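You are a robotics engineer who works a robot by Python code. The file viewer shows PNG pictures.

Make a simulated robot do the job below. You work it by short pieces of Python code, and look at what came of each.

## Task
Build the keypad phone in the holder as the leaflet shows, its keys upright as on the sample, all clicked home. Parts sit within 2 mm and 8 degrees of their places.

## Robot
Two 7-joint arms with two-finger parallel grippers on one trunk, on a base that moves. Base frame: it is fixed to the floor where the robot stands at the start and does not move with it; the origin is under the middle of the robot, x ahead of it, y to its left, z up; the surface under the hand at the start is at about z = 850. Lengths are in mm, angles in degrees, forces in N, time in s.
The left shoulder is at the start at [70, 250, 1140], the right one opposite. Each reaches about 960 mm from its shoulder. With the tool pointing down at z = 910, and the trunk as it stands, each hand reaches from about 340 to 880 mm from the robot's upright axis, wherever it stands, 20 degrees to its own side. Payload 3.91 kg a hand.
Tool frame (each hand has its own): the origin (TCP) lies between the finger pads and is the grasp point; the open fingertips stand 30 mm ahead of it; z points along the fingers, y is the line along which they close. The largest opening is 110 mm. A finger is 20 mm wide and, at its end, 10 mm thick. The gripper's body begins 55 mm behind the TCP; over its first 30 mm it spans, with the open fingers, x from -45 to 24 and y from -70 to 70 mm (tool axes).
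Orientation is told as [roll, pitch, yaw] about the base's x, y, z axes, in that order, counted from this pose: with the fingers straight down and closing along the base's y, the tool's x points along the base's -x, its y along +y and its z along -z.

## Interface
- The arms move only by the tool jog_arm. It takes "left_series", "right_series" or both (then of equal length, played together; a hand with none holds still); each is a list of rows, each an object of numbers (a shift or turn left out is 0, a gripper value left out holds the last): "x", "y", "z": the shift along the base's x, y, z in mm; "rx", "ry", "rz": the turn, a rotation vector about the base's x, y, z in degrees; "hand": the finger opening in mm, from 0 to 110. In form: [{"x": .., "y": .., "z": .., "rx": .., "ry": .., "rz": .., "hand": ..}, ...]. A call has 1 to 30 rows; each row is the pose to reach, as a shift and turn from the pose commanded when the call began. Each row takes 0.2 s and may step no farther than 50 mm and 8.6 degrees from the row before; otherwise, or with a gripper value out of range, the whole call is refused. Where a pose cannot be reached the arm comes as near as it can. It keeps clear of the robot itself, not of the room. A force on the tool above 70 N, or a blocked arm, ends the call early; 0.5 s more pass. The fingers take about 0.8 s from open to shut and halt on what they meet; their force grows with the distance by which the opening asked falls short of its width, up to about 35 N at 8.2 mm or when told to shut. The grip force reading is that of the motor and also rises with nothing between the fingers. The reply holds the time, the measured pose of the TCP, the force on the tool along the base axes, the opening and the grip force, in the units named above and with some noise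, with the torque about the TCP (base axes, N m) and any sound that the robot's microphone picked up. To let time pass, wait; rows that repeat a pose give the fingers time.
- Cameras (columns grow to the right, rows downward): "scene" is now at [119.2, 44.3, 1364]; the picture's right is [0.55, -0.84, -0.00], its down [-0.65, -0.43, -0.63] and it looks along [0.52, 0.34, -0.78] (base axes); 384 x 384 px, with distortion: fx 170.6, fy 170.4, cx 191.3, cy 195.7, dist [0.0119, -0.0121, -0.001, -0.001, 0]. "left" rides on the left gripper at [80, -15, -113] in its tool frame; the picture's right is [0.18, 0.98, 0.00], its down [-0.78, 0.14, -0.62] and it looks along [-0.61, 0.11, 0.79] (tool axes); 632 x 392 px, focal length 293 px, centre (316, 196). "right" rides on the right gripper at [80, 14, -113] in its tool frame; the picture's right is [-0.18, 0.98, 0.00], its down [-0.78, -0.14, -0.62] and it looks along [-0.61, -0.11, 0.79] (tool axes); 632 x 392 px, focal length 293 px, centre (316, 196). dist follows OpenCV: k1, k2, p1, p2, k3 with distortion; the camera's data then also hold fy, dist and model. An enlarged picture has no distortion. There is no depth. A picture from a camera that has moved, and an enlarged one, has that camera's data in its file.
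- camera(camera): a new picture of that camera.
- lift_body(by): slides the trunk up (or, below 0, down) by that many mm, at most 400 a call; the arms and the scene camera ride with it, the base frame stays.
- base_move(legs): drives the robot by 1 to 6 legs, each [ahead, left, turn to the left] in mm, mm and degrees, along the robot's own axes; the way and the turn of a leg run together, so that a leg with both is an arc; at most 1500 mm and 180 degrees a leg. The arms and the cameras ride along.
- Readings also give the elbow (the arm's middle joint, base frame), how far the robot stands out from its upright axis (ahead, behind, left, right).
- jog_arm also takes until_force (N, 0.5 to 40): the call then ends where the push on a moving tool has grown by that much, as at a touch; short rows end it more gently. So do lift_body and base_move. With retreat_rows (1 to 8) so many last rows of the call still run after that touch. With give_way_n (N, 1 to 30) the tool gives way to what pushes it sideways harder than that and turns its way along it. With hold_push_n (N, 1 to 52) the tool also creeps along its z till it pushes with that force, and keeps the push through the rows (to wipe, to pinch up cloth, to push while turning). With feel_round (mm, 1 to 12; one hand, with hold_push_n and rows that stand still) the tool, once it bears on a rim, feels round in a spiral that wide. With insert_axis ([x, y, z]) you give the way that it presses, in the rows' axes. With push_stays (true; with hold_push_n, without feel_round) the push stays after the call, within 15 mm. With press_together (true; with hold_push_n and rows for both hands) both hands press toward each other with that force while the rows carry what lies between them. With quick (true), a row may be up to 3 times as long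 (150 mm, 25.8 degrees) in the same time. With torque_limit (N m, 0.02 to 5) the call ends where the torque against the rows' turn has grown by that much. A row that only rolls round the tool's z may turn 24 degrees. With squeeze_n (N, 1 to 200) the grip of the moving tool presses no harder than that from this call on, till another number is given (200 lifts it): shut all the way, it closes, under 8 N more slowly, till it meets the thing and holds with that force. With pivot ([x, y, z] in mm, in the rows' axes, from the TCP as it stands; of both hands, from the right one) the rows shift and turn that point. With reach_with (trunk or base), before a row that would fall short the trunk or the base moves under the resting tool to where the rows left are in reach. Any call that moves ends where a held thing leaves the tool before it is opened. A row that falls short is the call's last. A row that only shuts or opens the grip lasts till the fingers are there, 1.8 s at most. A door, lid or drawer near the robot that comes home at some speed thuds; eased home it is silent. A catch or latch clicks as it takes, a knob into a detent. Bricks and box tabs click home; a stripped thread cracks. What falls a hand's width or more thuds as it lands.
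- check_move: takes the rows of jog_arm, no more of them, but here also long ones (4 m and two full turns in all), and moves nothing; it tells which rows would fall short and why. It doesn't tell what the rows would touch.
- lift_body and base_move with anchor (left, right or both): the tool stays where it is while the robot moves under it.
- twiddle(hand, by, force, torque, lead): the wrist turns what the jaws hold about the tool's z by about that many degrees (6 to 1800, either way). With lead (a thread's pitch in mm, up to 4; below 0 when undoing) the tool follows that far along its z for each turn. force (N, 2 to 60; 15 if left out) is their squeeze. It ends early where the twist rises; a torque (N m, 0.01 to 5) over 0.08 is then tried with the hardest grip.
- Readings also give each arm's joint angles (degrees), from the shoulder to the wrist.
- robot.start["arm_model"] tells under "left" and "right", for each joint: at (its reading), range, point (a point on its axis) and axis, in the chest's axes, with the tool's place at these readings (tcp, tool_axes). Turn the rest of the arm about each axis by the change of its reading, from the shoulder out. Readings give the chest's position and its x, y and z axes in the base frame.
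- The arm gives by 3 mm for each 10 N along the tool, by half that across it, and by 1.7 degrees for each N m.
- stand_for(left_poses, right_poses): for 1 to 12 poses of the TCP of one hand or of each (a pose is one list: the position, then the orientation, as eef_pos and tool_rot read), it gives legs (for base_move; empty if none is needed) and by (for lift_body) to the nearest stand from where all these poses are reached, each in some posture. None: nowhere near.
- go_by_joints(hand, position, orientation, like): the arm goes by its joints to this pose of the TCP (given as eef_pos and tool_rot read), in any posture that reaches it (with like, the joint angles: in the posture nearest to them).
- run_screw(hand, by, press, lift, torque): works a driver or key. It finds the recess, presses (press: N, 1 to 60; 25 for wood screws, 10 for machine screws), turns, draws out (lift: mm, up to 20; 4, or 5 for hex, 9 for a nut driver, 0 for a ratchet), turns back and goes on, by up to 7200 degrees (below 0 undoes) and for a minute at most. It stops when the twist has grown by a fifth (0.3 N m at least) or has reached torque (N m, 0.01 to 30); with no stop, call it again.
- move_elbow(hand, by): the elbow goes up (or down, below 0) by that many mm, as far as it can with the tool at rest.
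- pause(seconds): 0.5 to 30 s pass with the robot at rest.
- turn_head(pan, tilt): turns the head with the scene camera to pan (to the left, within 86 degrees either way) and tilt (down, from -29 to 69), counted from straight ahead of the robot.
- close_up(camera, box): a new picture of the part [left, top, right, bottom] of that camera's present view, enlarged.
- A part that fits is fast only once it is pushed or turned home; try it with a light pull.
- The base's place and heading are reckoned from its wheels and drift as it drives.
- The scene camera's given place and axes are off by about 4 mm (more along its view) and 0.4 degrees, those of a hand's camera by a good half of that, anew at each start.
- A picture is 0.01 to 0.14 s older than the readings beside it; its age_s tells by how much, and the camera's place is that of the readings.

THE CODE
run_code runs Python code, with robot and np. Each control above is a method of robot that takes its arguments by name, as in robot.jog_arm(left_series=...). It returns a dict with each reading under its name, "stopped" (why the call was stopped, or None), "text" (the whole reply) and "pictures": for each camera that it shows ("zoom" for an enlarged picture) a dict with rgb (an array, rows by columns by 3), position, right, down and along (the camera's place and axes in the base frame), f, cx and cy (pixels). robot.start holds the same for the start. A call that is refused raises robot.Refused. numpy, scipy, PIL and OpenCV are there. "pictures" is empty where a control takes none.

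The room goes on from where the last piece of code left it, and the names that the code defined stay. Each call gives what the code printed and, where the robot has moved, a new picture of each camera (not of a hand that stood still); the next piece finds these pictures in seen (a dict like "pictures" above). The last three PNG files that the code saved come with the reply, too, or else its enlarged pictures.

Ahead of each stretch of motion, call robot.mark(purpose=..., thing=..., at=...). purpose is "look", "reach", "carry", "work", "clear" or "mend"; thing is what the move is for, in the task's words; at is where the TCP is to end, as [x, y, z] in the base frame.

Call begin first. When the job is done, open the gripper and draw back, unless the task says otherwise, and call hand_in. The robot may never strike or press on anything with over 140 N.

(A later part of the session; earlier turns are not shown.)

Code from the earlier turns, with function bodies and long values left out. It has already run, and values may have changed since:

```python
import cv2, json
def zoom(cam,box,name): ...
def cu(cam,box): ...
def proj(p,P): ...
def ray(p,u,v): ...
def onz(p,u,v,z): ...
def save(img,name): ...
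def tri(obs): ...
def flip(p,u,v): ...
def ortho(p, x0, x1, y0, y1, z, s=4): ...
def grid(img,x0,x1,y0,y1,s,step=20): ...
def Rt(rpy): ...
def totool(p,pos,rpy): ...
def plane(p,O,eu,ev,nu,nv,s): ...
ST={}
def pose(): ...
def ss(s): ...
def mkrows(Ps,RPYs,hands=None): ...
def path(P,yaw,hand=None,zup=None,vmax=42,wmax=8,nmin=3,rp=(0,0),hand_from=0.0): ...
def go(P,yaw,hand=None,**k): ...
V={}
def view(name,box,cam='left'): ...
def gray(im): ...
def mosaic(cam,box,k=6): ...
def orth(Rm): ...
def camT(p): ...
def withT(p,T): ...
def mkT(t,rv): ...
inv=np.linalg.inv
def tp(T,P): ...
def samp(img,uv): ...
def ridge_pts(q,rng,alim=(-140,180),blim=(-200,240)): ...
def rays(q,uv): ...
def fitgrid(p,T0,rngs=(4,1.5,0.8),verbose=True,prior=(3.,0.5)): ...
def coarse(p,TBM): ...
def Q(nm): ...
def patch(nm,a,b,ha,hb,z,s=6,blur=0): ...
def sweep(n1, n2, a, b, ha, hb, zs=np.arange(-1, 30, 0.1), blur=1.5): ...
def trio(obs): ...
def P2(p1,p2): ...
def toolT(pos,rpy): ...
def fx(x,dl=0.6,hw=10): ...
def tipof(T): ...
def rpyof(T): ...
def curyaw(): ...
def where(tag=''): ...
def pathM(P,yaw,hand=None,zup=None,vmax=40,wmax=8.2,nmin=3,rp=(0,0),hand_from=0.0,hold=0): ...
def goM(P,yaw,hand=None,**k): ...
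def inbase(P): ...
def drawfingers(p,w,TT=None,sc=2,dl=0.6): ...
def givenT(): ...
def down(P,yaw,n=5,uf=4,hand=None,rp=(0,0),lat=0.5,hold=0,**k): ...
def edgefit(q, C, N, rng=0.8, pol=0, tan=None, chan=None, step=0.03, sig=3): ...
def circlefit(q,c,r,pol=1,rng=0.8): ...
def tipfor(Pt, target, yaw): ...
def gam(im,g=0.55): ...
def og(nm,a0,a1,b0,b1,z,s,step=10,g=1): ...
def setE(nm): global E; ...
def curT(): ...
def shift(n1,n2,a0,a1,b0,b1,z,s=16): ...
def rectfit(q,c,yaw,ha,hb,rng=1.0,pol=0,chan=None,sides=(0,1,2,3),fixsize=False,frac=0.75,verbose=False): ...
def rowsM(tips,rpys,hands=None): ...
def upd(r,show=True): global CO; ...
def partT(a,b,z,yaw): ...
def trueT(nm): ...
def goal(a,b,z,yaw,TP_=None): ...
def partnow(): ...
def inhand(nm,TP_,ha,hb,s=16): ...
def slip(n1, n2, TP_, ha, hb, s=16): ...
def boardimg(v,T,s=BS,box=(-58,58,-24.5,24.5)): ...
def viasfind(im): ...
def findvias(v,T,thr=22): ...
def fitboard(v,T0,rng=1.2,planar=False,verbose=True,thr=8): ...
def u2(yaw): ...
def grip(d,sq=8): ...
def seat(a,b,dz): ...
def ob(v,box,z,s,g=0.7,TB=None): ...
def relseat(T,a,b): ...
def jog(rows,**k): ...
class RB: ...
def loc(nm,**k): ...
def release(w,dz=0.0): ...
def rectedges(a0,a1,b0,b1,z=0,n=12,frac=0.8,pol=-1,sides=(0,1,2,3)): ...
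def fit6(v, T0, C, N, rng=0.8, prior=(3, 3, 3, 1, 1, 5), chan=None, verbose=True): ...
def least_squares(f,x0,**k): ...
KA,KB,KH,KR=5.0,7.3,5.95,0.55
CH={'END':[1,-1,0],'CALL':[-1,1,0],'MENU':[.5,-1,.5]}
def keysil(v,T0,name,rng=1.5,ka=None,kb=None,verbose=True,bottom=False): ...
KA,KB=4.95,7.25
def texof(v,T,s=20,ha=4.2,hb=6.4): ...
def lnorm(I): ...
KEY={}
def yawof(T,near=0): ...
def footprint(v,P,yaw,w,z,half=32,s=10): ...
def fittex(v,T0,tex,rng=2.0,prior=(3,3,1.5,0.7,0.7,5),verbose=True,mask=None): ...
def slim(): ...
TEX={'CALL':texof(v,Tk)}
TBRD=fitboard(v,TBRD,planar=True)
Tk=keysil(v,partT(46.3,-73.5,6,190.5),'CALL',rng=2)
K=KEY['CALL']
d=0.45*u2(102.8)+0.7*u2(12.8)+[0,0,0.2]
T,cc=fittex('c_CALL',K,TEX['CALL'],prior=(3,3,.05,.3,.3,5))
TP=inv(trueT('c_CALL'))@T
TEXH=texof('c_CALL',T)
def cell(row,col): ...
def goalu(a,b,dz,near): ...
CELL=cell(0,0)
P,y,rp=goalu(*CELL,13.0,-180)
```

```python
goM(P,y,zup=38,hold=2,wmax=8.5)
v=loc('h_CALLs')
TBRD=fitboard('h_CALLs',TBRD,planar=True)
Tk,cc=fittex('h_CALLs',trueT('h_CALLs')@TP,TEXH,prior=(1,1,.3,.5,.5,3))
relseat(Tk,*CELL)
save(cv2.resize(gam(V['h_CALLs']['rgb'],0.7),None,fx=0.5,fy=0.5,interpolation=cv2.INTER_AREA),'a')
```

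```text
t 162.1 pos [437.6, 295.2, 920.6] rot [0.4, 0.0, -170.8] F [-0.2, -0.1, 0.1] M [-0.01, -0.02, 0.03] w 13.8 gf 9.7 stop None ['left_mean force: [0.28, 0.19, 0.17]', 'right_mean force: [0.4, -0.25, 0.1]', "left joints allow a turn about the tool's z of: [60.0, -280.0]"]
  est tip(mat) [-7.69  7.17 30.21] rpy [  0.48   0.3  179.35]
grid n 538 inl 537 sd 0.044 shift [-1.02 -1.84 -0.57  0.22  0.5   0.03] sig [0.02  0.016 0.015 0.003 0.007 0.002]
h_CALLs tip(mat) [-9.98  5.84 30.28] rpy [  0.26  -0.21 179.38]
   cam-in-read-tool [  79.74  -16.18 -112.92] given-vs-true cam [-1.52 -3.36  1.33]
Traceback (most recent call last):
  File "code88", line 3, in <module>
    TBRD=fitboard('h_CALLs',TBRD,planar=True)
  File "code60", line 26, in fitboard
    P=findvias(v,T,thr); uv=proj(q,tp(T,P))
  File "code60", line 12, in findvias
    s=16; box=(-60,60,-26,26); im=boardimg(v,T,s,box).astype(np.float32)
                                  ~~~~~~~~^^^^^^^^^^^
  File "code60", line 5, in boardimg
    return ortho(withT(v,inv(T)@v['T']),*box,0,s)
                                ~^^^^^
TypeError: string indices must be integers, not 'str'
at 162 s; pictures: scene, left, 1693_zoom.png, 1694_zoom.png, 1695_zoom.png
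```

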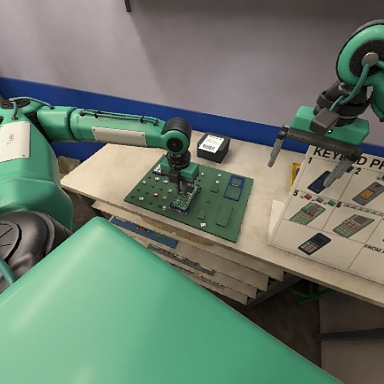

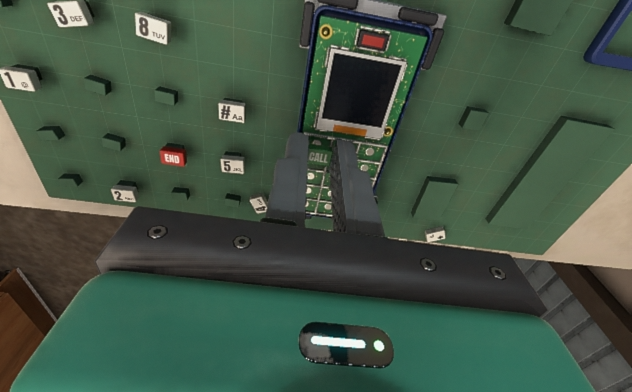

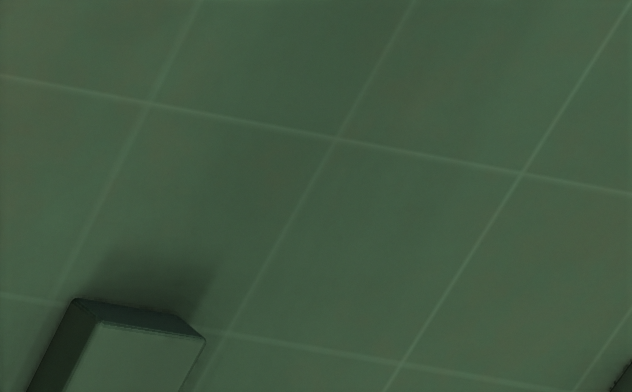

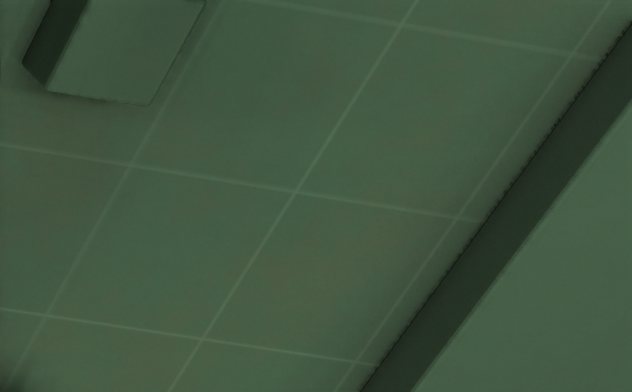

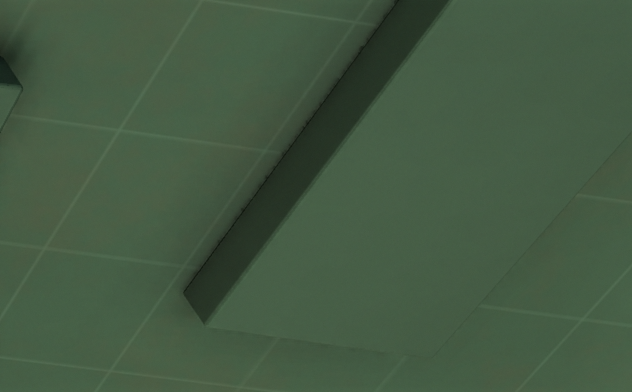

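```python
TBRD=fitboard(V['h_CALLs'],TBRD,planar=True)
Tk,cc=fittex('h_CALLs',trueT('h_CALLs')@TP,TEXH,prior=(1,1,.3,.5,.5,3))
relseat(Tk,*CELL); relseat(trueT('h_CALLs')@TP,*CELL)
save(cv2.resize(gam(V['h_CALLs']['rgb'],0.7),None,fx=0.5,fy=0.5,interpolation=cv2.INTER_AREA),'a')
save(ob('h_CALLs',(-40,25,-30,32),2.0,14),'b')
```

```text
board n 63 px 0.14 pose [-5.24 -9.41 19.96] [-0.03  0.01 -0.14]
tex cc 0.962 pose [-10.84   5.91  33.39] [-0.25  0.06 -0.15]
   part vs seat: d [-1.04 -1.06 13.44] rot [-0.21  0.05 -0.01]
   part vs seat: d [-1.17 -1.1  13.22] rot [-0.18  0.13  0.  ]
at 162 s; pictures: a.png, b.png
```

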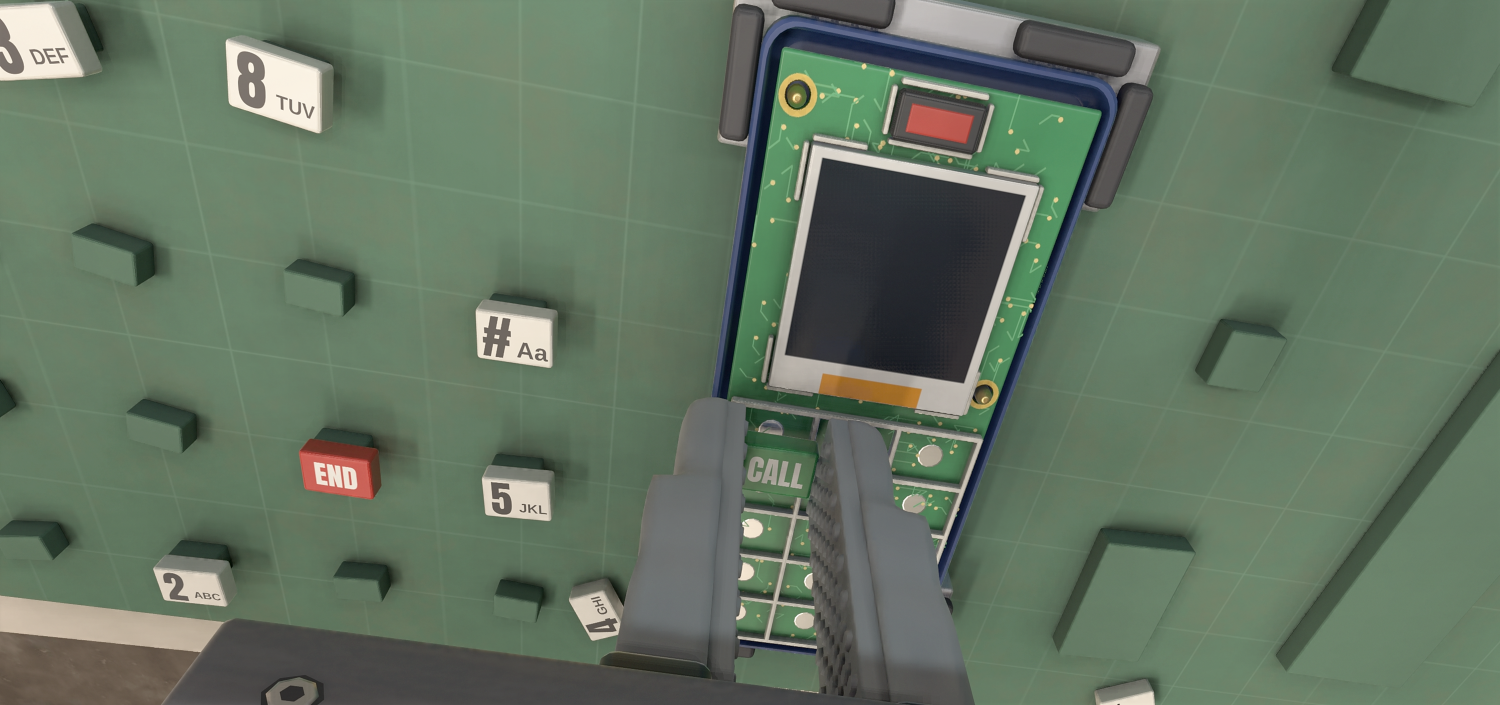

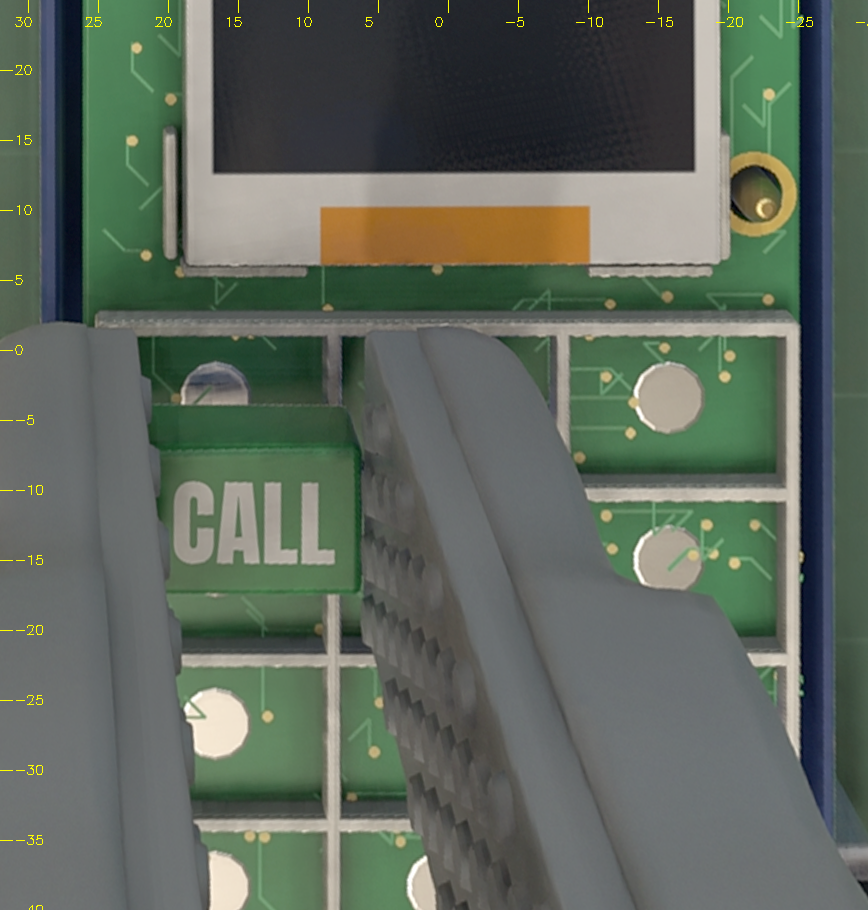

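```python
def keyrel(nm,show=True):
    global TBRD
    TBRD=fitboard(V[nm],TBRD,planar=True)
    Tk,cc=fittex(nm,trueT(nm)@TP,TEXH,prior=(1,1,.5,.7,.7,3))
    d,e=relseat(Tk,*CELL); relseat(trueT(nm)@TP,*CELL)
    if show: save(gam(V[nm]['rgb'][500:1300,1050:2150],0.7),'a')
    return d,e,Tk
P,y,rp=goalu(CELL[0]-0.1,CELL[1]-0.1,6.2,-180)
down(P,y,n=6,uf=3.0,lat=.25,rp=rp,hold=1)
v=loc('i_CALL')
d,e,Tk=keyrel('i_CALL')
```

```text
t 163.7 pos [438.5, 296.7, 913.4] rot [-0.1, 0.2, -170.8] F [-0.5, -0.8, 1.7] M [-0.02, -0.03, 0.0] w 13.8 gf 9.1 stop None ["left joints allow a turn about the tool's z of: [60.0, -280.0]"]
  est tip(mat) [-8.75  7.44 23.08] rpy [-2.4000e-01 -1.0000e-02  1.7938e+02]
grid n 503 inl 503 sd 0.043 shift [-0.54 -0.46  1.05  0.09  0.    0.02] sig [0.019 0.017 0.014 0.003 0.007 0.002]
i_CALL tip(mat) [-9.3   7.17 24.12] rpy [-3.200e-01 -1.000e-02  1.794e+02]
   cam-in-read-tool [  79.53  -15.34 -112.5 ] given-vs-true cam [-1.15 -3.72 -0.16]
board n 62 px 0.14 pose [-5.6  -9.47 19.96] [-0.03  0.01 -0.13]
tex cc 0.963 pose [-10.14   7.21  27.27] [ 0.32 -0.15 -0.11]
   part vs seat: d [0.03 0.31 7.32] rot [ 0.35 -0.16  0.02]
   part vs seat: d [-0.13  0.28  7.06] rot [ 0.41 -0.07  0.01]
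at 164 s; pictures: scene, left, a.png
```

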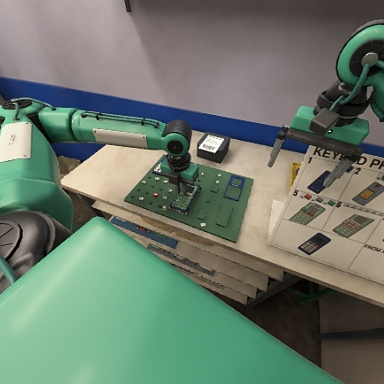

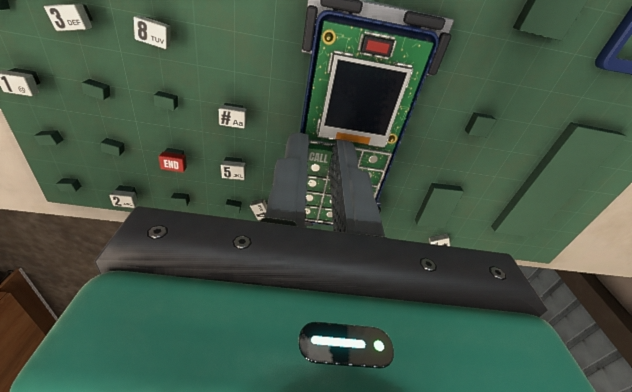

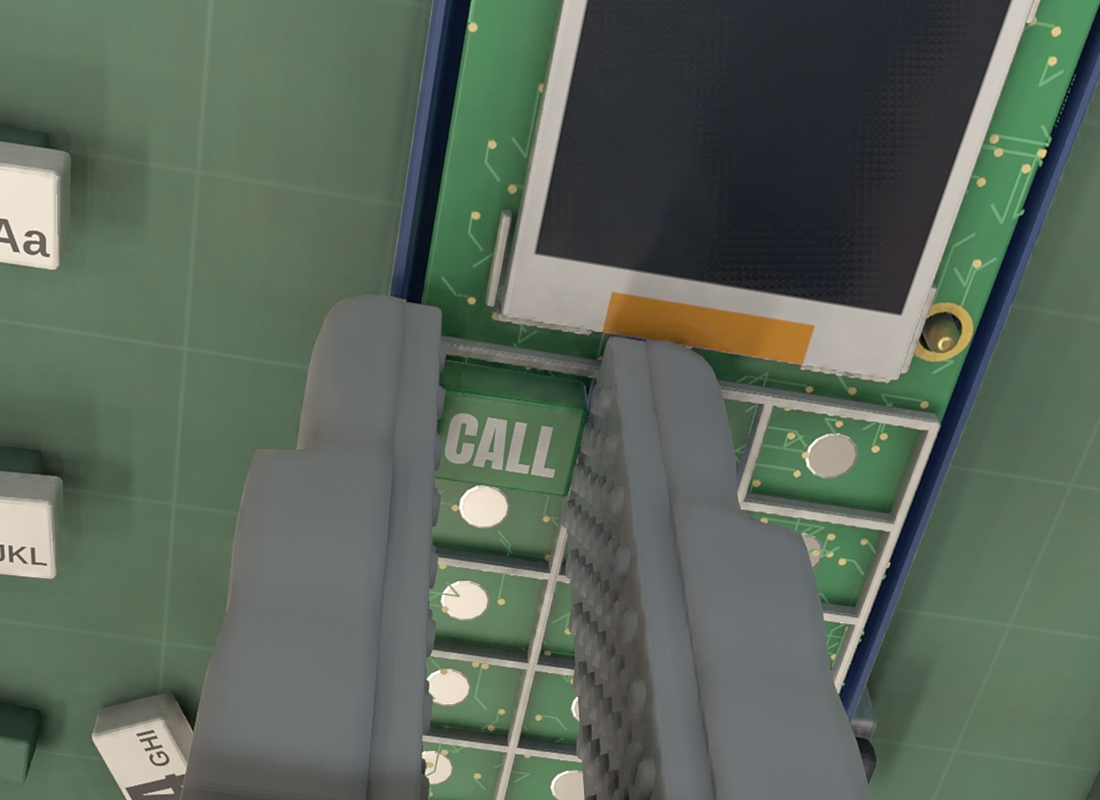

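```python
robot.mark(purpose='work',thing='CALL key',at=inbase(goalu(*CELL,6,-180)[0]))
r=upd(robot.jog_arm(left_series=[{}]*4,hold_push_n=8))
v=loc('p_CALL')
d,e,Tk=keyrel('p_CALL')
```

```text
t 164.7 pos [438.6, 296.8, 913.1] rot [-0.2, 0.2, -170.8] F [-1.0, -0.3, 6.7] M [0.02, 0.02, 0.0] w 13.8 gf 10.2 stop None ['left_mean force: [0.04, -0.05, 6.6]', 'right_mean force: [0.14, -0.14, 0.0]', "left joints allow a turn about the tool's z of: [60.0, -280.0]"]
grid n 501 inl 501 sd 0.041 shift [-0.1   0.29  0.04 -0.12 -0.03  0.02] sig [0.018 0.016 0.014 0.003 0.006 0.002]
p_CALL tip(mat) [-9.2   7.27 23.85] rpy [-3.1000e-01  2.0000e-02  1.7942e+02]
   cam-in-read-tool [  79.45  -15.65 -112.47] given-vs-true cam [-1.13 -3.69 -0.22]
board n 62 px 0.17 pose [-5.59 -9.45 19.96] [-0.03  0.01 -0.14]
tex cc 0.963 pose [-10.01   7.33  27.07] [ 0.26 -0.2  -0.1 ]
   part vs seat: d [0.14 0.4  7.12] rot [ 0.29 -0.21  0.03]
   part vs seat: d [-0.05  0.36  6.78] rot [ 0.39 -0.1   0.03]
at 165 s; pictures: scene, a.png
```

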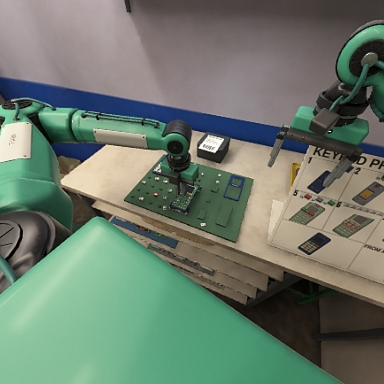

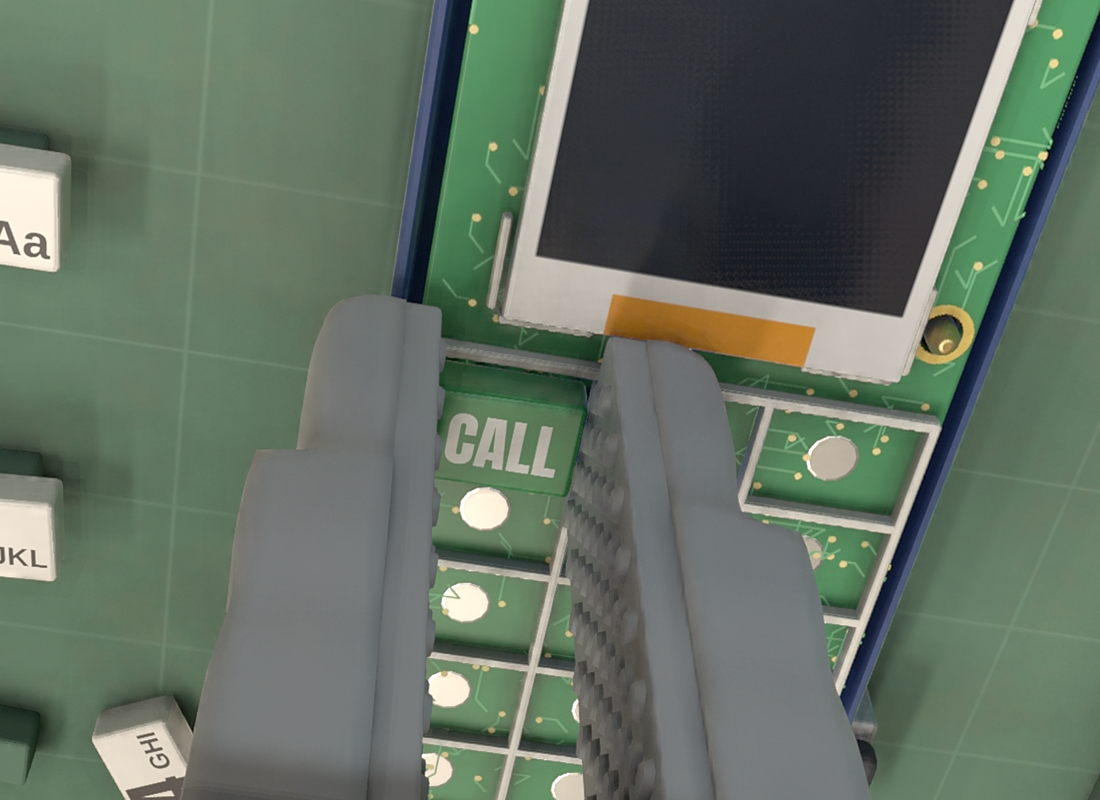

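```python
r=upd(robot.jog_arm(left_series=[{'hand':0}]*5,hold_push_n=11,squeeze_n=18))
v=loc('p_CALL2')
d,e,Tk=keyrel('p_CALL2')
```

```text
t 165.9 pos [437.6, 296.5, 912.7] rot [-0.1, 0.2, -170.8] F [-0.8, -0.3, 10.1] M [-0.04, 0.01, 0.01] w 13.6 gf 16.6 stop None ['left_mean force: [-0.32, -0.51, 9.12]', 'right_mean force: [0.25, -0.18, 0.25]', "left joints allow a turn about the tool's z of: [60.0, -280.0]", 'heard: snap']
grid n 500 inl 500 sd 0.041 shift [ 1.26 -0.05 -0.6  -0.01 -0.01  0.01] sig [0.019 0.016 0.014 0.003 0.006 0.002]
p_CALL2 tip(mat) [-8.96  6.99 22.85] rpy [-2.0000e-01  2.0000e-02  1.7943e+02]
   cam-in-read-tool [  80.85  -14.72 -113.69] given-vs-true cam [-1.   -4.59  1.6 ]
board n 62 px 0.17 pose [-5.6  -9.4  19.96] [-0.03  0.01 -0.16]
tex cc 0.966 pose [-9.95  7.02 25.84] [ 0.01 -0.06 -0.21]
   part vs seat: d [0.2  0.05 5.89] rot [ 0.04 -0.07 -0.06]
   part vs seat: d [0.19 0.03 5.78] rot [ 0.28 -0.1   0.06]
at 166 s; pictures: scene, a.png
```

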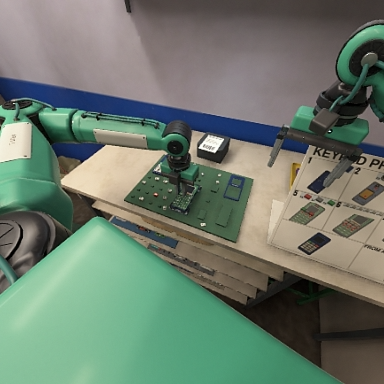

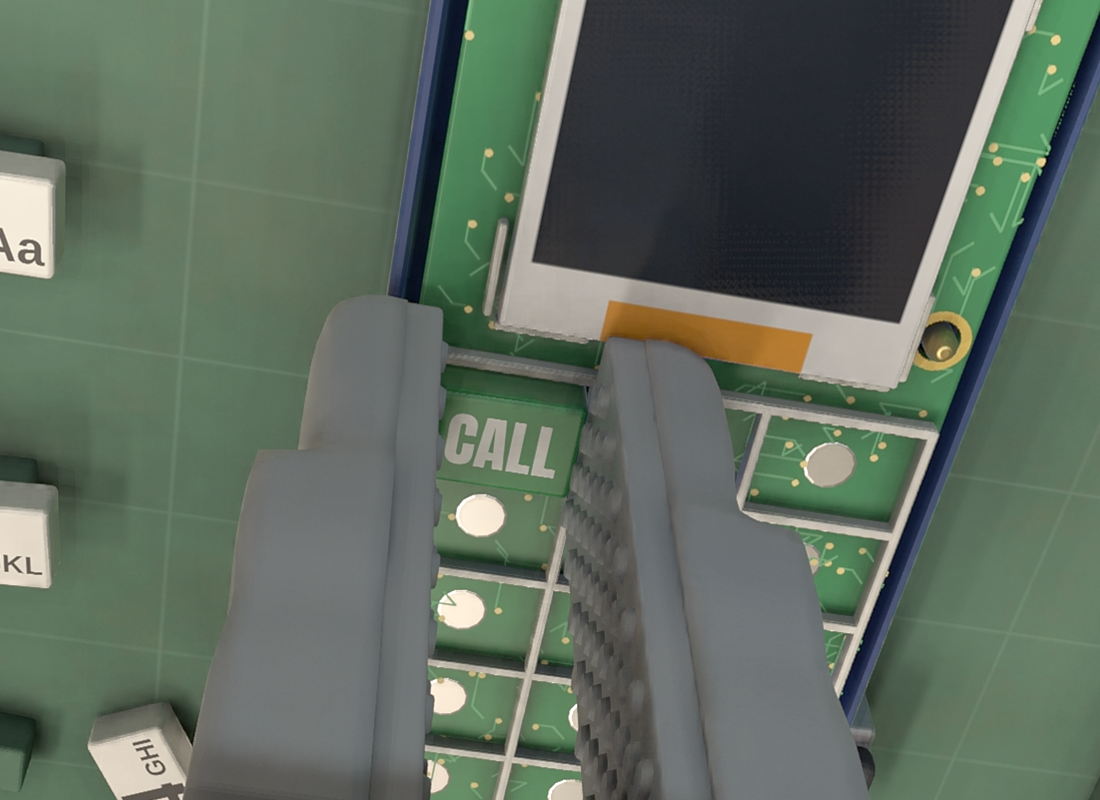

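```python
print(CH, KA,KB,KR,KH)
AP={'END':(-39.2,96.3,13,-1),'5':(-39.0,58.3,13,3),'#':(-2.0,58.6,13,0.5),'8':(34,96.5,13,-8),'3':(34,134.5,13,13),'1':(-2,172,13,0),'2':(-76,135.5,13,0),'4':(-78,38,6,115),'MENU':(139,-20,6,125),'7':(112,4,6,-68),'6':(160,-86,6,-85),'9':(117.6,-89,6,110),'0':(182,35,6,-115),'*':(-88,-105,6,200)}
for n in ['END','5','#','8']:
    KEY[n]=keysil('p_CALL2',partT(*AP[n]),n)
def keyim(v,T,s=16,h=14):
    P=T[:3,3]; im=og(v,P[0]-h,P[0]+h,P[1]-h,P[1]+h,P[2],s,5,0.7)
    pts=tp(T,np.array([[KA,KB,0],[KA,-KB,0],[-KA,-KB,0],[-KA,KB,0]]))
    px=np.array([[(P[1]+h-p[1])*s,(P[0]+h-p[0])*s] for p in pts]).round().astype(np.int32)
    cv2.polylines(im,[px],True,(0,120,255),1); cv2.line(im,tuple(int(x) for x in px[0]),tuple(int(x) for x in px[1]),(255,0,255),1)
    return im
save(np.hstack([keyim('p_CALL2',KEY[n],12) for n in ['END','5','#','8']]),'a')
```

```text
{'END': [1, -1, 0], 'CALL': [-1, 1, 0], 'MENU': [0.5, -1, 0.5]} 4.95 7.25 0.55 5.95
key END [-39.16  96.32  13.  ] yaw -1.05 res 0.009 [(1, 396, -0.0), (2, 313, -0.0)]
key 5 [-38.99  58.31  13.  ] yaw 3.12 res 0.012 [(1, 511, -0.01), (2, 437, 0.01)]
key # [-2.   58.57 13.  ] yaw 0.45 res 0.006 [(1, 588, 0.0), (2, 520, -0.0)]
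key 8 [34.84 96.88 13.  ] yaw -8.16 res 0.012 [(1, 637, 0.0), (2, 620, -0.0)]
at 166 s; pictures: a.png
```

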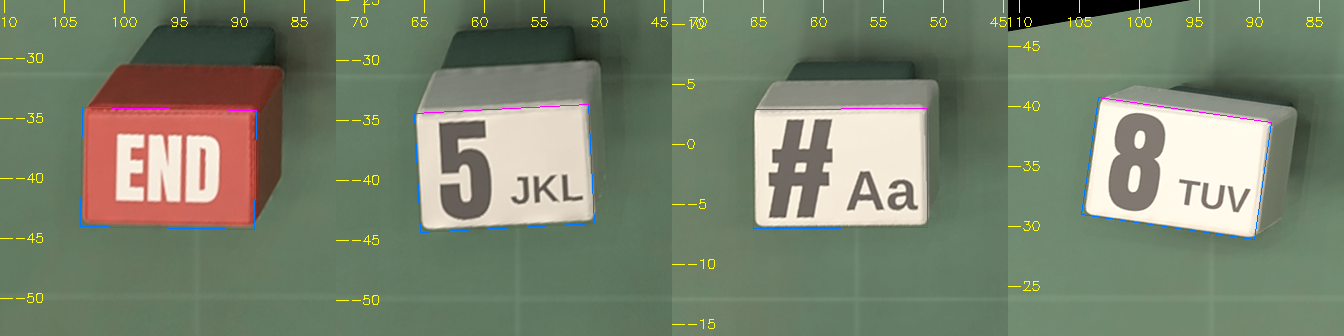

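```python
robot.mark(purpose='clear',thing='CALL key',at=inbase(tipof(curT())+[0,0,10]))
r=release(22.2,0.1)
def grasp(name,hy,off,depth):
    K=KEY[name]; return K[:3,3]-off*K[:3,0]+[0,0,-depth]
name='END'; hy=yawof(KEY[name],0)-180; OFF,DEP=2.5,2.7
G=grasp(name,hy,OFF,DEP)
robot.mark(purpose='reach',thing='END key',at=inbase(G))
goM(G+[0,0,9],hy,zup=34,nmin=8,hold=1)
v=loc('h_END')
KEY[name]=keysil('h_END',KEY[name],name)
save(np.hstack([keyim('h_END',KEY[name],20),cv2.resize(gam(V['h_END']['rgb'],0.7),(1191,560),interpolation=cv2.INTER_AREA)]),'a')
```

```text
t 166.7 pos [437.8, 297.0, 912.8] rot [0.1, 0.1, -170.7] F [-0.4, 0.6, 1.0] M [0.01, 0.0, 0.01] w 21.5 gf 0.1 stop None ["left joints allow a turn about the tool's z of: [60.0, -280.0]"]
t 168.6 pos [390.1, 379.8, 910.2] rot [-0.1, 0.5, -171.2] F [-0.2, -0.1, 0.3] M [-0.02, -0.02, 0.0] w 21.5 gf 0.2 stop None ["left joints allow a turn about the tool's z of: [50.0, -290.0]"]
  est tip(mat) [-41.49  97.14  20.6 ] rpy [ -0.2    0.32 179.03]
grid n 311 inl 310 sd 0.042 shift [-1.08 -1.25 -0.96  0.11  0.02 -0.12] sig [0.04  0.021 0.027 0.005 0.014 0.003]
h_END tip(mat) [-42.64  96.34  19.63] rpy [ -0.31   0.31 178.91]
   cam-in-read-tool [  80.98  -13.71 -110.47] given-vs-true cam [ 0.31 -4.31 -0.85]
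key END [-39.17  96.34  13.  ] yaw -1.05 res 0.014 [(2, 262, 0.01), (3, 270, -0.0)]
at 169 s; pictures: scene, left, a.png
```

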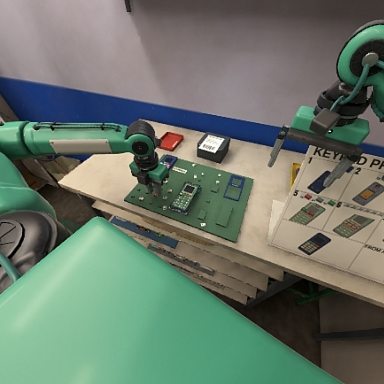

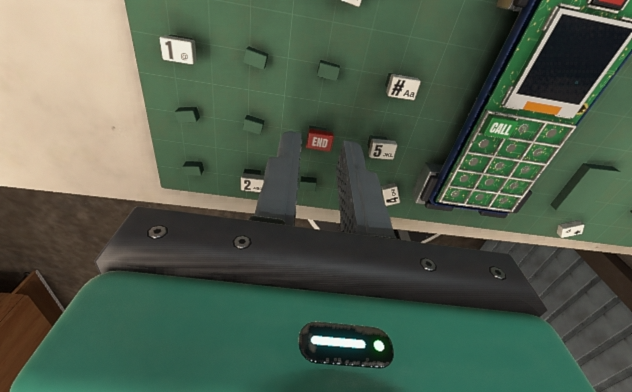

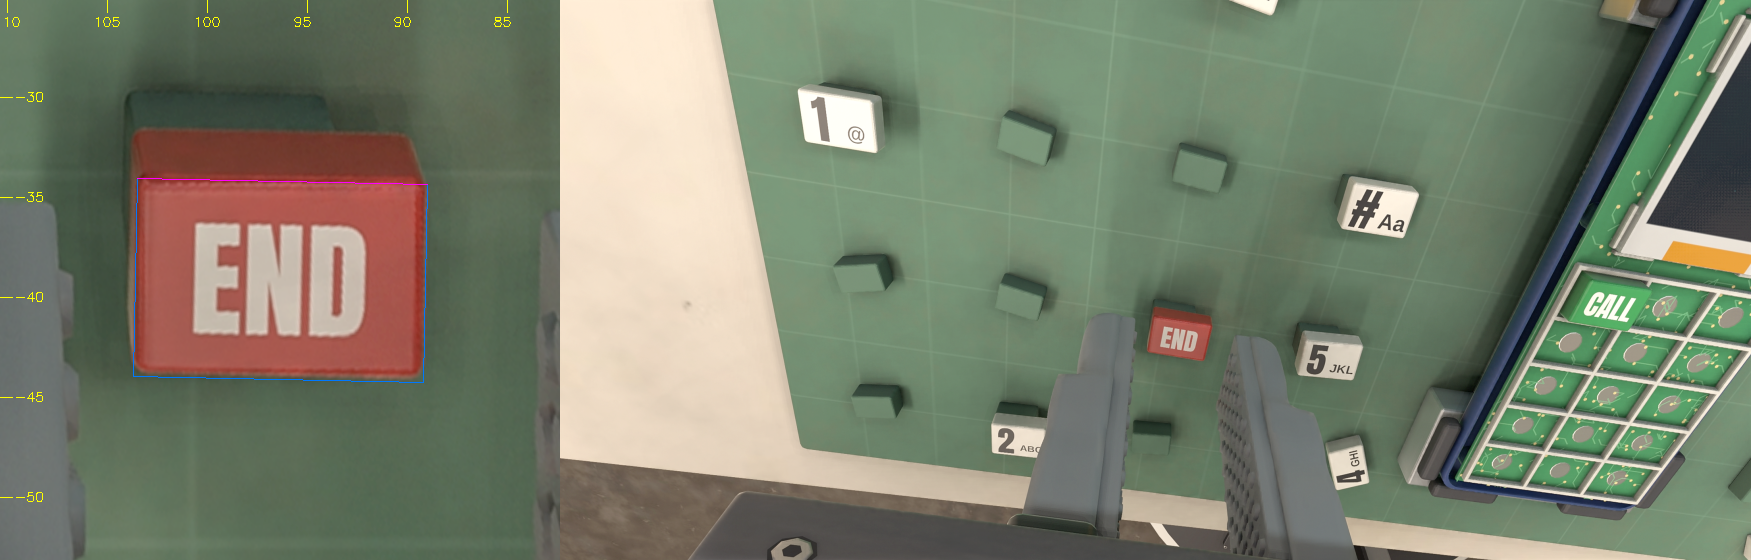

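```python
def pick(name,hy,off,dep,sq=16,n=4,zc=0.8):
    global TP,TEXH
    G=grasp(name,hy,off,dep)
    down(G,hy,n=n,uf=3.5,lat=.3,hold=1)
    assert ST['stopped'] is None,'touched'
    loc('g_'+name); K=KEY[name]=keysil('g_'+name,KEY[name],name); TEX[name]=texof('g_'+name,K)
    G=grasp(name,hy,off,dep); e=G-tipof(curT()); print('err',e.round(2))
    assert np.abs(e).max()<2.5
    el=e@u2(hy+90); ea=e@u2(hy)
    d=0.8*el*u2(hy+90)*(abs(el)>0.3)+0.7*ea*u2(hy)*(abs(ea)>0.7)+np.array([0,0,zc*e[2]*(abs(e[2])>0.25)])
    grip(d,sq)
    loc('c_'+name)
    T,cc=fittex('c_'+name,K,TEX[name],prior=(3,3,.12,.5,.5,5))
    TP=inv(trueT('c_'+name))@T; TEXH=texof('c_'+name,T)
    print('in hand x %.2f y %.2f depth %.2f'%(TP[0,3],TP[1,3],30-TP[2,3]))
    save(gam(V['c_'+name]['rgb'][600:1300,1100:2100],0.7),'a')
pick(name,hy,OFF,DEP)
```

```text
t 169.8 pos [392.2, 378.3, 899.3] rot [0.1, 0.1, -171.2] F [-0.4, -0.3, -0.4] M [-0.01, 0.02, 0.0] w 21.5 gf 0.1 stop None ["left joints allow a turn about the tool's z of: [50.0, -290.0]"]
  est tip(mat) [-41.08  94.44   8.72] rpy [-1.1000e-01 -9.0000e-02  1.7892e+02]
grid n 300 inl 300 sd 0.046 shift [ 0.41  2.52  0.91 -0.03  0.13  0.01] sig [0.038 0.024 0.028 0.006 0.014 0.004]
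g_END tip(mat) [-41.01  96.88   9.83] rpy [-8.0000e-02 -2.3000e-01  1.7893e+02]
   cam-in-read-tool [  79.83  -16.11 -113.59] given-vs-true cam [-1.2  -4.45  1.38]
key END [-39.17  96.33  13.  ] yaw -1.08 res 0.009 [(2, 216, -0.0), (3, 184, 0.0)]
err [-0.66 -0.5   0.47]
t 171.2 pos [392.9, 378.9, 901.8] rot [0.1, 0.2, -171.2] F [-0.1, -0.1, -1.2] M [0.0, 0.0, 0.0] w 13.5 gf 17.2 stop None ["left joints allow a turn about the tool's z of: [50.0, -290.0]"]
grid n 300 inl 300 sd 0.044 shift [-0.61 -1.03 -1.63 -0.02 -0.07  0.01] sig [0.036 0.023 0.027 0.006 0.014 0.004]
c_END tip(mat) [-40.58  96.24  10.6 ] rpy [-6.0000e-02 -6.0000e-02  1.7893e+02]
   cam-in-read-tool [  80.41  -15.35 -111.45] given-vs-true cam [-0.03 -4.19  0.87]
tex cc 0.954 pose [-38.64  96.13  13.18] [-0.18 -0.05 -0.71]
in hand x 1.93 y 0.07 depth 2.58
at 171 s; pictures: scene, left, a.png
```

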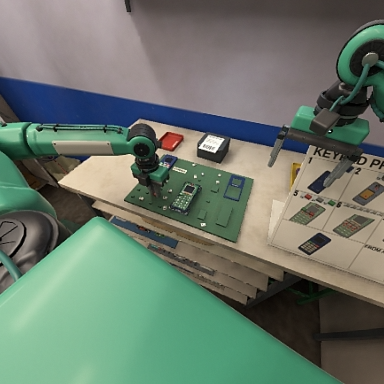

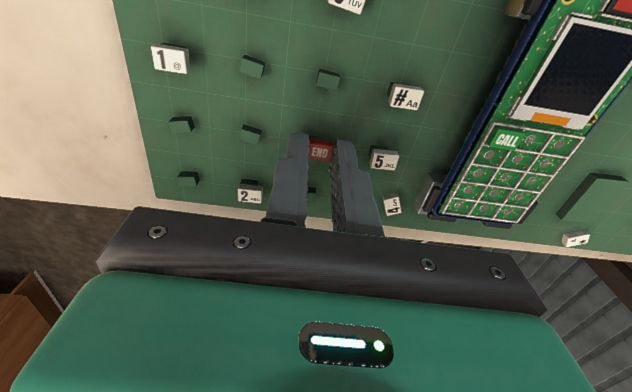

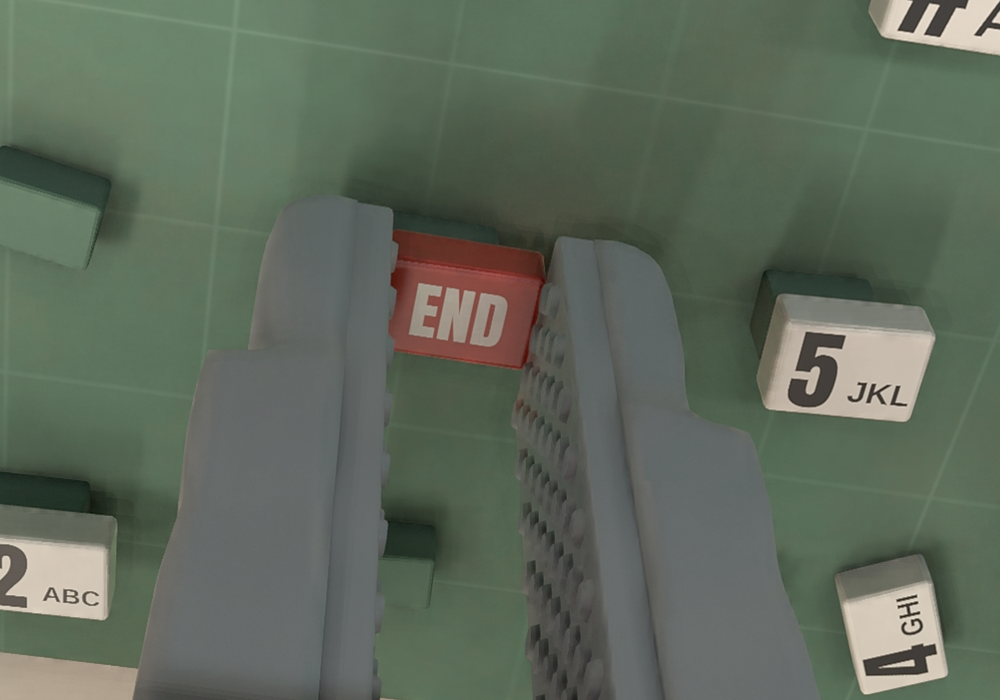

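```python
def carry(name,near,zup=38,dz=13.0,**k):
    P,y,rp=goalu(*CELL,dz,near)
    robot.mark(purpose='carry',thing=name+' key',at=inbase(goalu(*CELL,6,near)[0]))
    goM(P,y,zup=zup,hold=2,wmax=8.5,nmin=7,**k)
    loc('s_'+name)
    return keyrel('s_'+name)
CELL=cell(0,2)
d,e,Tk=carry('END',-180)
```

```text
t 173.0 pos [440.4, 263.6, 919.3] rot [0.4, 0.3, -170.6] F [-0.7, 0.1, 0.6] M [0.01, 0.02, 0.0] w 13.5 gf 17.7 stop None ['left_mean force: [-0.22, -0.71, -0.28]', 'right_mean force: [0.23, -0.46, -0.08]', "left joints allow a turn about the tool's z of: [60.0, -270.0]"]
  est tip(mat) [-13.41 -25.7   27.64] rpy [2.4000e-01 5.0000e-02 1.7953e+02]
grid n 485 inl 485 sd 0.042 shift [ 0.7   0.24  1.34 -0.   -0.   -0.09] sig [0.02  0.017 0.014 0.003 0.007 0.002]
s_END tip(mat) [-12.73 -25.34  28.98] rpy [2.4000e-01 5.0000e-02 1.7944e+02]
   cam-in-read-tool [  80.61  -15.36 -113.19] given-vs-true cam [-0.52 -4.4   1.62]
board n 76 px 0.12 pose [-5.52 -9.4  19.96] [-0.03  0.01 -0.14]
tex cc 0.972 pose [-10.91 -25.44  31.37] [-0.38  0.12 -0.29]
   part vs seat: d [-0.76  0.31 11.4 ] rot [-0.35  0.11 -0.15]
   part vs seat: d [-0.65  0.33 11.6 ] rot [-0.45 -0.16 -0.06]
at 173 s; pictures: scene, left, a.png
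```

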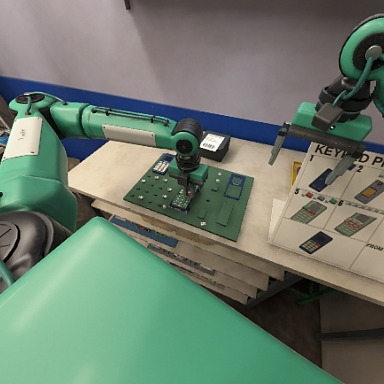

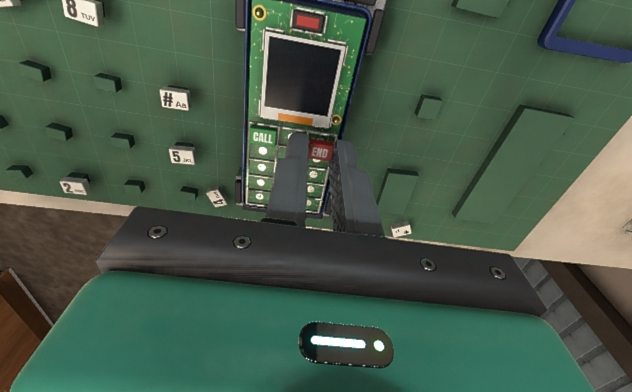

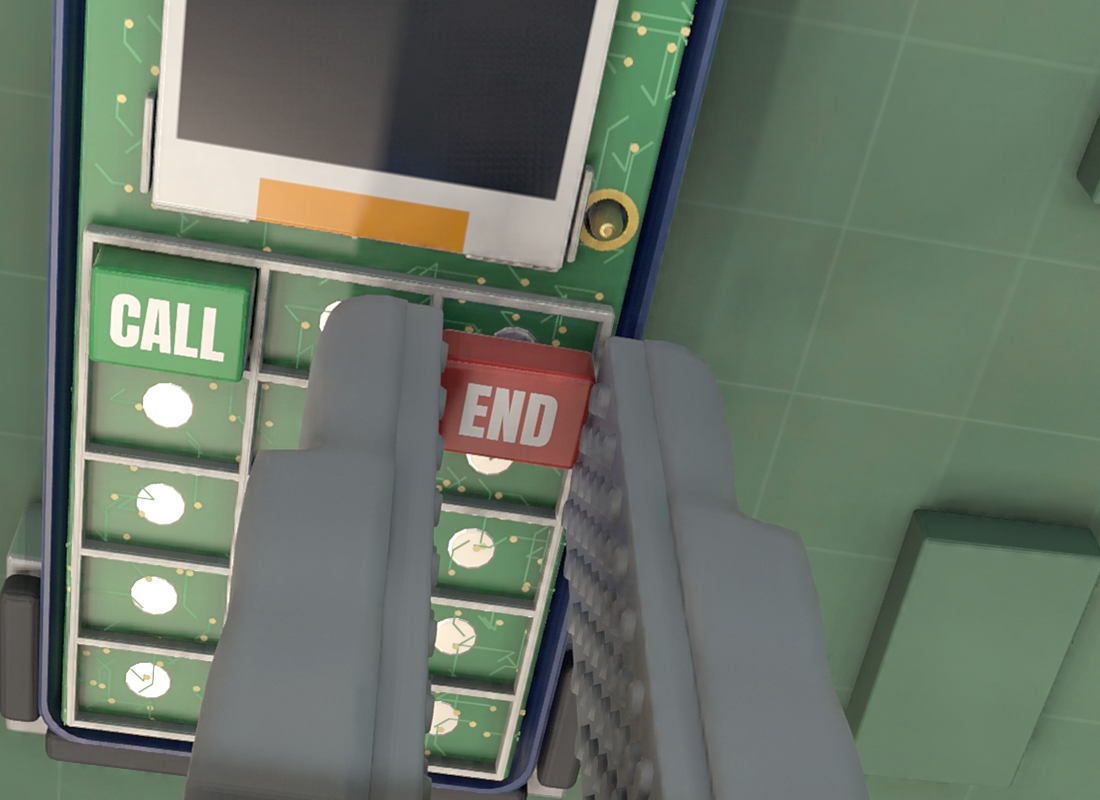

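```python
def lower(name,near,d,to=6.2,n=5,k=0.15):
    P,y,rp=goalu(CELL[0]+k*d[0],CELL[1]+k*d[1],to,near)
    down(P,y,n=n,uf=3.0,lat=.25,rp=rp,hold=1)
    loc('i_'+name)
    return keyrel('i_'+name)
def pressheld(name,near,F=11.5,n=6):
    robot.mark(purpose='work',thing=name+' key',at=inbase(goalu(*CELL,6,near)[0]))
    r=upd(robot.jog_arm(left_series=[{}]*n,hold_push_n=F))
    loc('p_'+name)
    d,e,Tk=keyrel('p_'+name)
    return 'snap' in r['text'],d
d,e,Tk=lower('END',-180,d)
if d[2]<7.5 and np.abs(d[:2]).max()<0.6:
    print(pressheld('END',-180))
```

```text
t 174.4 pos [441.2, 263.0, 914.7] rot [-0.1, 0.1, -170.7] F [0.2, -0.2, -0.4] M [-0.01, -0.01, 0.01] w 13.5 gf 17.5 stop None ["left joints allow a turn about the tool's z of: [60.0, -270.0]"]
  est tip(mat) [-12.17 -25.79  24.38] rpy [-2.6000e-01 -1.5000e-01  1.7934e+02]
grid n 457 inl 457 sd 0.043 shift [ 0.01  0.11 -0.37 -0.08  0.06  0.11] sig [0.02  0.018 0.015 0.004 0.007 0.002]
i_END tip(mat) [-12.28 -26.05  24.12] rpy [-1.7000e-01 -2.1000e-01  1.7945e+02]
   cam-in-read-tool [  80.25  -15.66 -111.43] given-vs-true cam [-0.86 -4.18  0.22]
board n 74 px 0.11 pose [-5.59 -9.59 19.96] [-0.03  0.01 -0.18]
tex cc 0.969 pose [-10.49 -26.17  26.43] [ 0.    0.44 -0.27]
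   part vs seat: d [-0.25 -0.24  6.47] rot [ 0.03  0.43 -0.09]
   part vs seat: d [-0.1  -0.21  6.73] rot [-0.03  0.1  -0.01]
t 175.8 pos [440.3, 263.2, 911.8] rot [-0.1, 0.2, -170.7] F [-2.0, 0.2, 10.8] M [-0.01, 0.06, 0.04] w 13.5 gf 16.7 stop None ['left_mean force: [-1.38, 0.08, 9.2]', 'right_mean force: [0.16, -0.2, -0.03]', "left joints allow a turn about the tool's z of: [60.0, -270.0]", 'heard: snap']
grid n 446 inl 446 sd 0.040 shift [ 0.76 -0.35  1.07 -0.01 -0.03 -0.02] sig [0.019 0.016 0.014 0.003 0.007 0.002]
p_END tip(mat) [-12.26 -26.04  22.25] rpy [-1.6000e-01 -8.0000e-02  1.7943e+02]
   cam-in-read-tool [  80.49  -16.57 -112.19] given-vs-true cam [-1.34 -2.92 -0.09]
board n 75 px 0.13 pose [-5.5  -9.63 19.96] [-0.03  0.01 -0.16]
tex cc 0.967 pose [-10.47 -26.16  24.98] [-0.01  0.64 -0.3 ]
   part vs seat: d [-0.32 -0.18  5.01] rot [ 0.02  0.64 -0.14]
   part vs seat: d [-0.18 -0.16  4.86] rot [-0.04 -0.04 -0.06]
(True, array([-0.3246331 , -0.18368209,  5.01425654]))
at 176 s; pictures: scene, left, a.png
```

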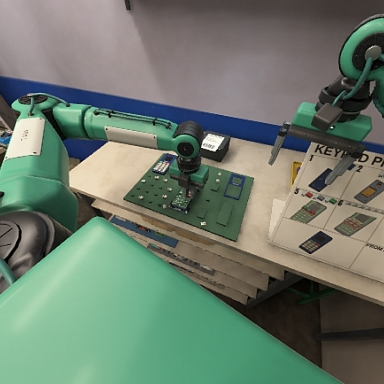

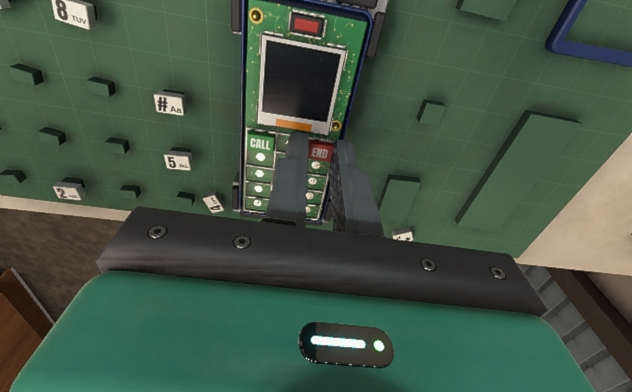

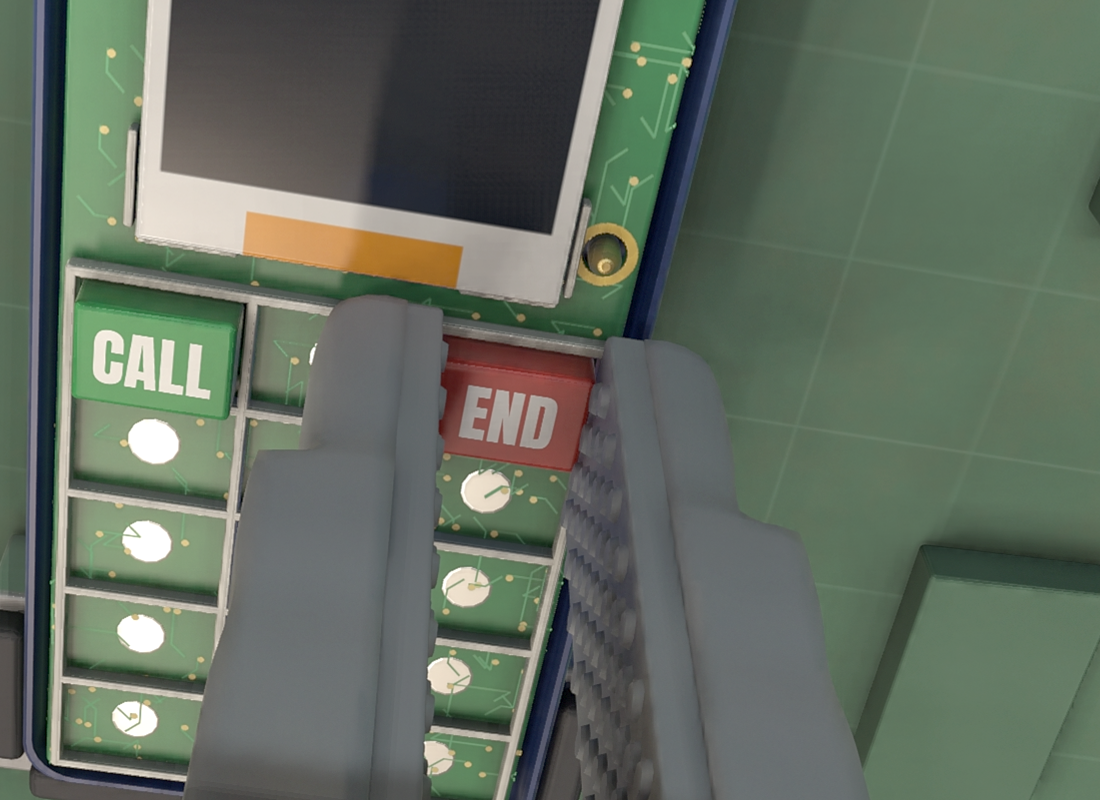

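```python
fitboard(V['p_END'],TBRD,planar=False); fitboard(V['p_CALL2'],TBRD,planar=False); fitboard(V['i_END'],TBRD,planar=False)
def keyht(views,tex,a,b,z0=6.0,verbose=True):
    # pose of a seated key in the board frame, from several views
    Pp,I0=tex; J0=lnorm(I0); D=[]
    for nm in views:
        TB=fitboard(V[nm],TBRD,planar=True,verbose=False); q=Q(nm)
        D.append((TB,q,cv2.GaussianBlur(q['rgb'].astype(np.float32).mean(2),(0,0),1.2)))
    def f(x):
        T=partT(a,b,z0,0)@mkT(x[:3],x[3:])
        return np.concatenate([(lnorm(samp(g,proj(q,tp(TB@T,Pp))))-J0).ravel().astype(float) for TB,q,g in D])
    best=min(((np.mean(np.minimum(f(np.array([da,db,dz,0,0,0.]))**2,1)),da,db,dz) for da in(-.4,0,.4) for db in(-.4,0,.4) for dz in(-1,-.5,0,.5,1)))
    x=np.array([*best[1:],0,0,0.]); h=np.array([.02,.02,.04,.2,.2,.2]); W=np.diag(1/np.array([1,1,2,1,1,3.])**2)
    for it in range(15):
        r=f(x); Jm=np.stack([(f(x+h*e)-f(x-h*e))/(2*h@e) for e in np.eye(6)],1); w=0.5/(1+(r/0.4)**2)
        dx=-np.linalg.solve((Jm.T*w)@Jm+W,(Jm.T*w)@r+W@x); x+=dx
        if np.abs(dx/h).max()<0.1: break
    if verbose: print('seated: da %.2f db %.2f top %.2f'%(x[0],x[1],z0+x[2]),'rot',x[3:].round(2),'cc %.3f'%(1-0.5*np.mean(f(x)**2)))
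    return x
keyht(['h_END','p_END'],TEX['CALL'],*cell(0,0))
keyht(['g_END','s_END'],TEX['CALL'],*cell(0,0))
keyht(['p_END'],TEX['CALL'],*cell(0,0))
```

```text
board n 75 px 0.08 pose [-5.52 -9.63 19.9 ] [ 0.05 -0.02 -0.16]
board n 62 px 0.08 pose [-5.62 -9.41 19.88] [-0.16 -0.02 -0.15]
board n 74 px 0.09 pose [-5.59 -9.59 19.95] [-0.05 -0.01 -0.18]
seated: da 0.17 db 0.03 top 5.97 rot [-0.1   0.07  0.1 ] cc 0.994
seated: da 0.19 db 0.05 top 5.98 rot [-0.05  0.11  0.06] cc 0.995
seated: da 0.19 db 0.03 top 6.00 rot [ 0.13 -0.09  0.01] cc 0.995
at 176 s; pictures: none, as the robot has not moved
```

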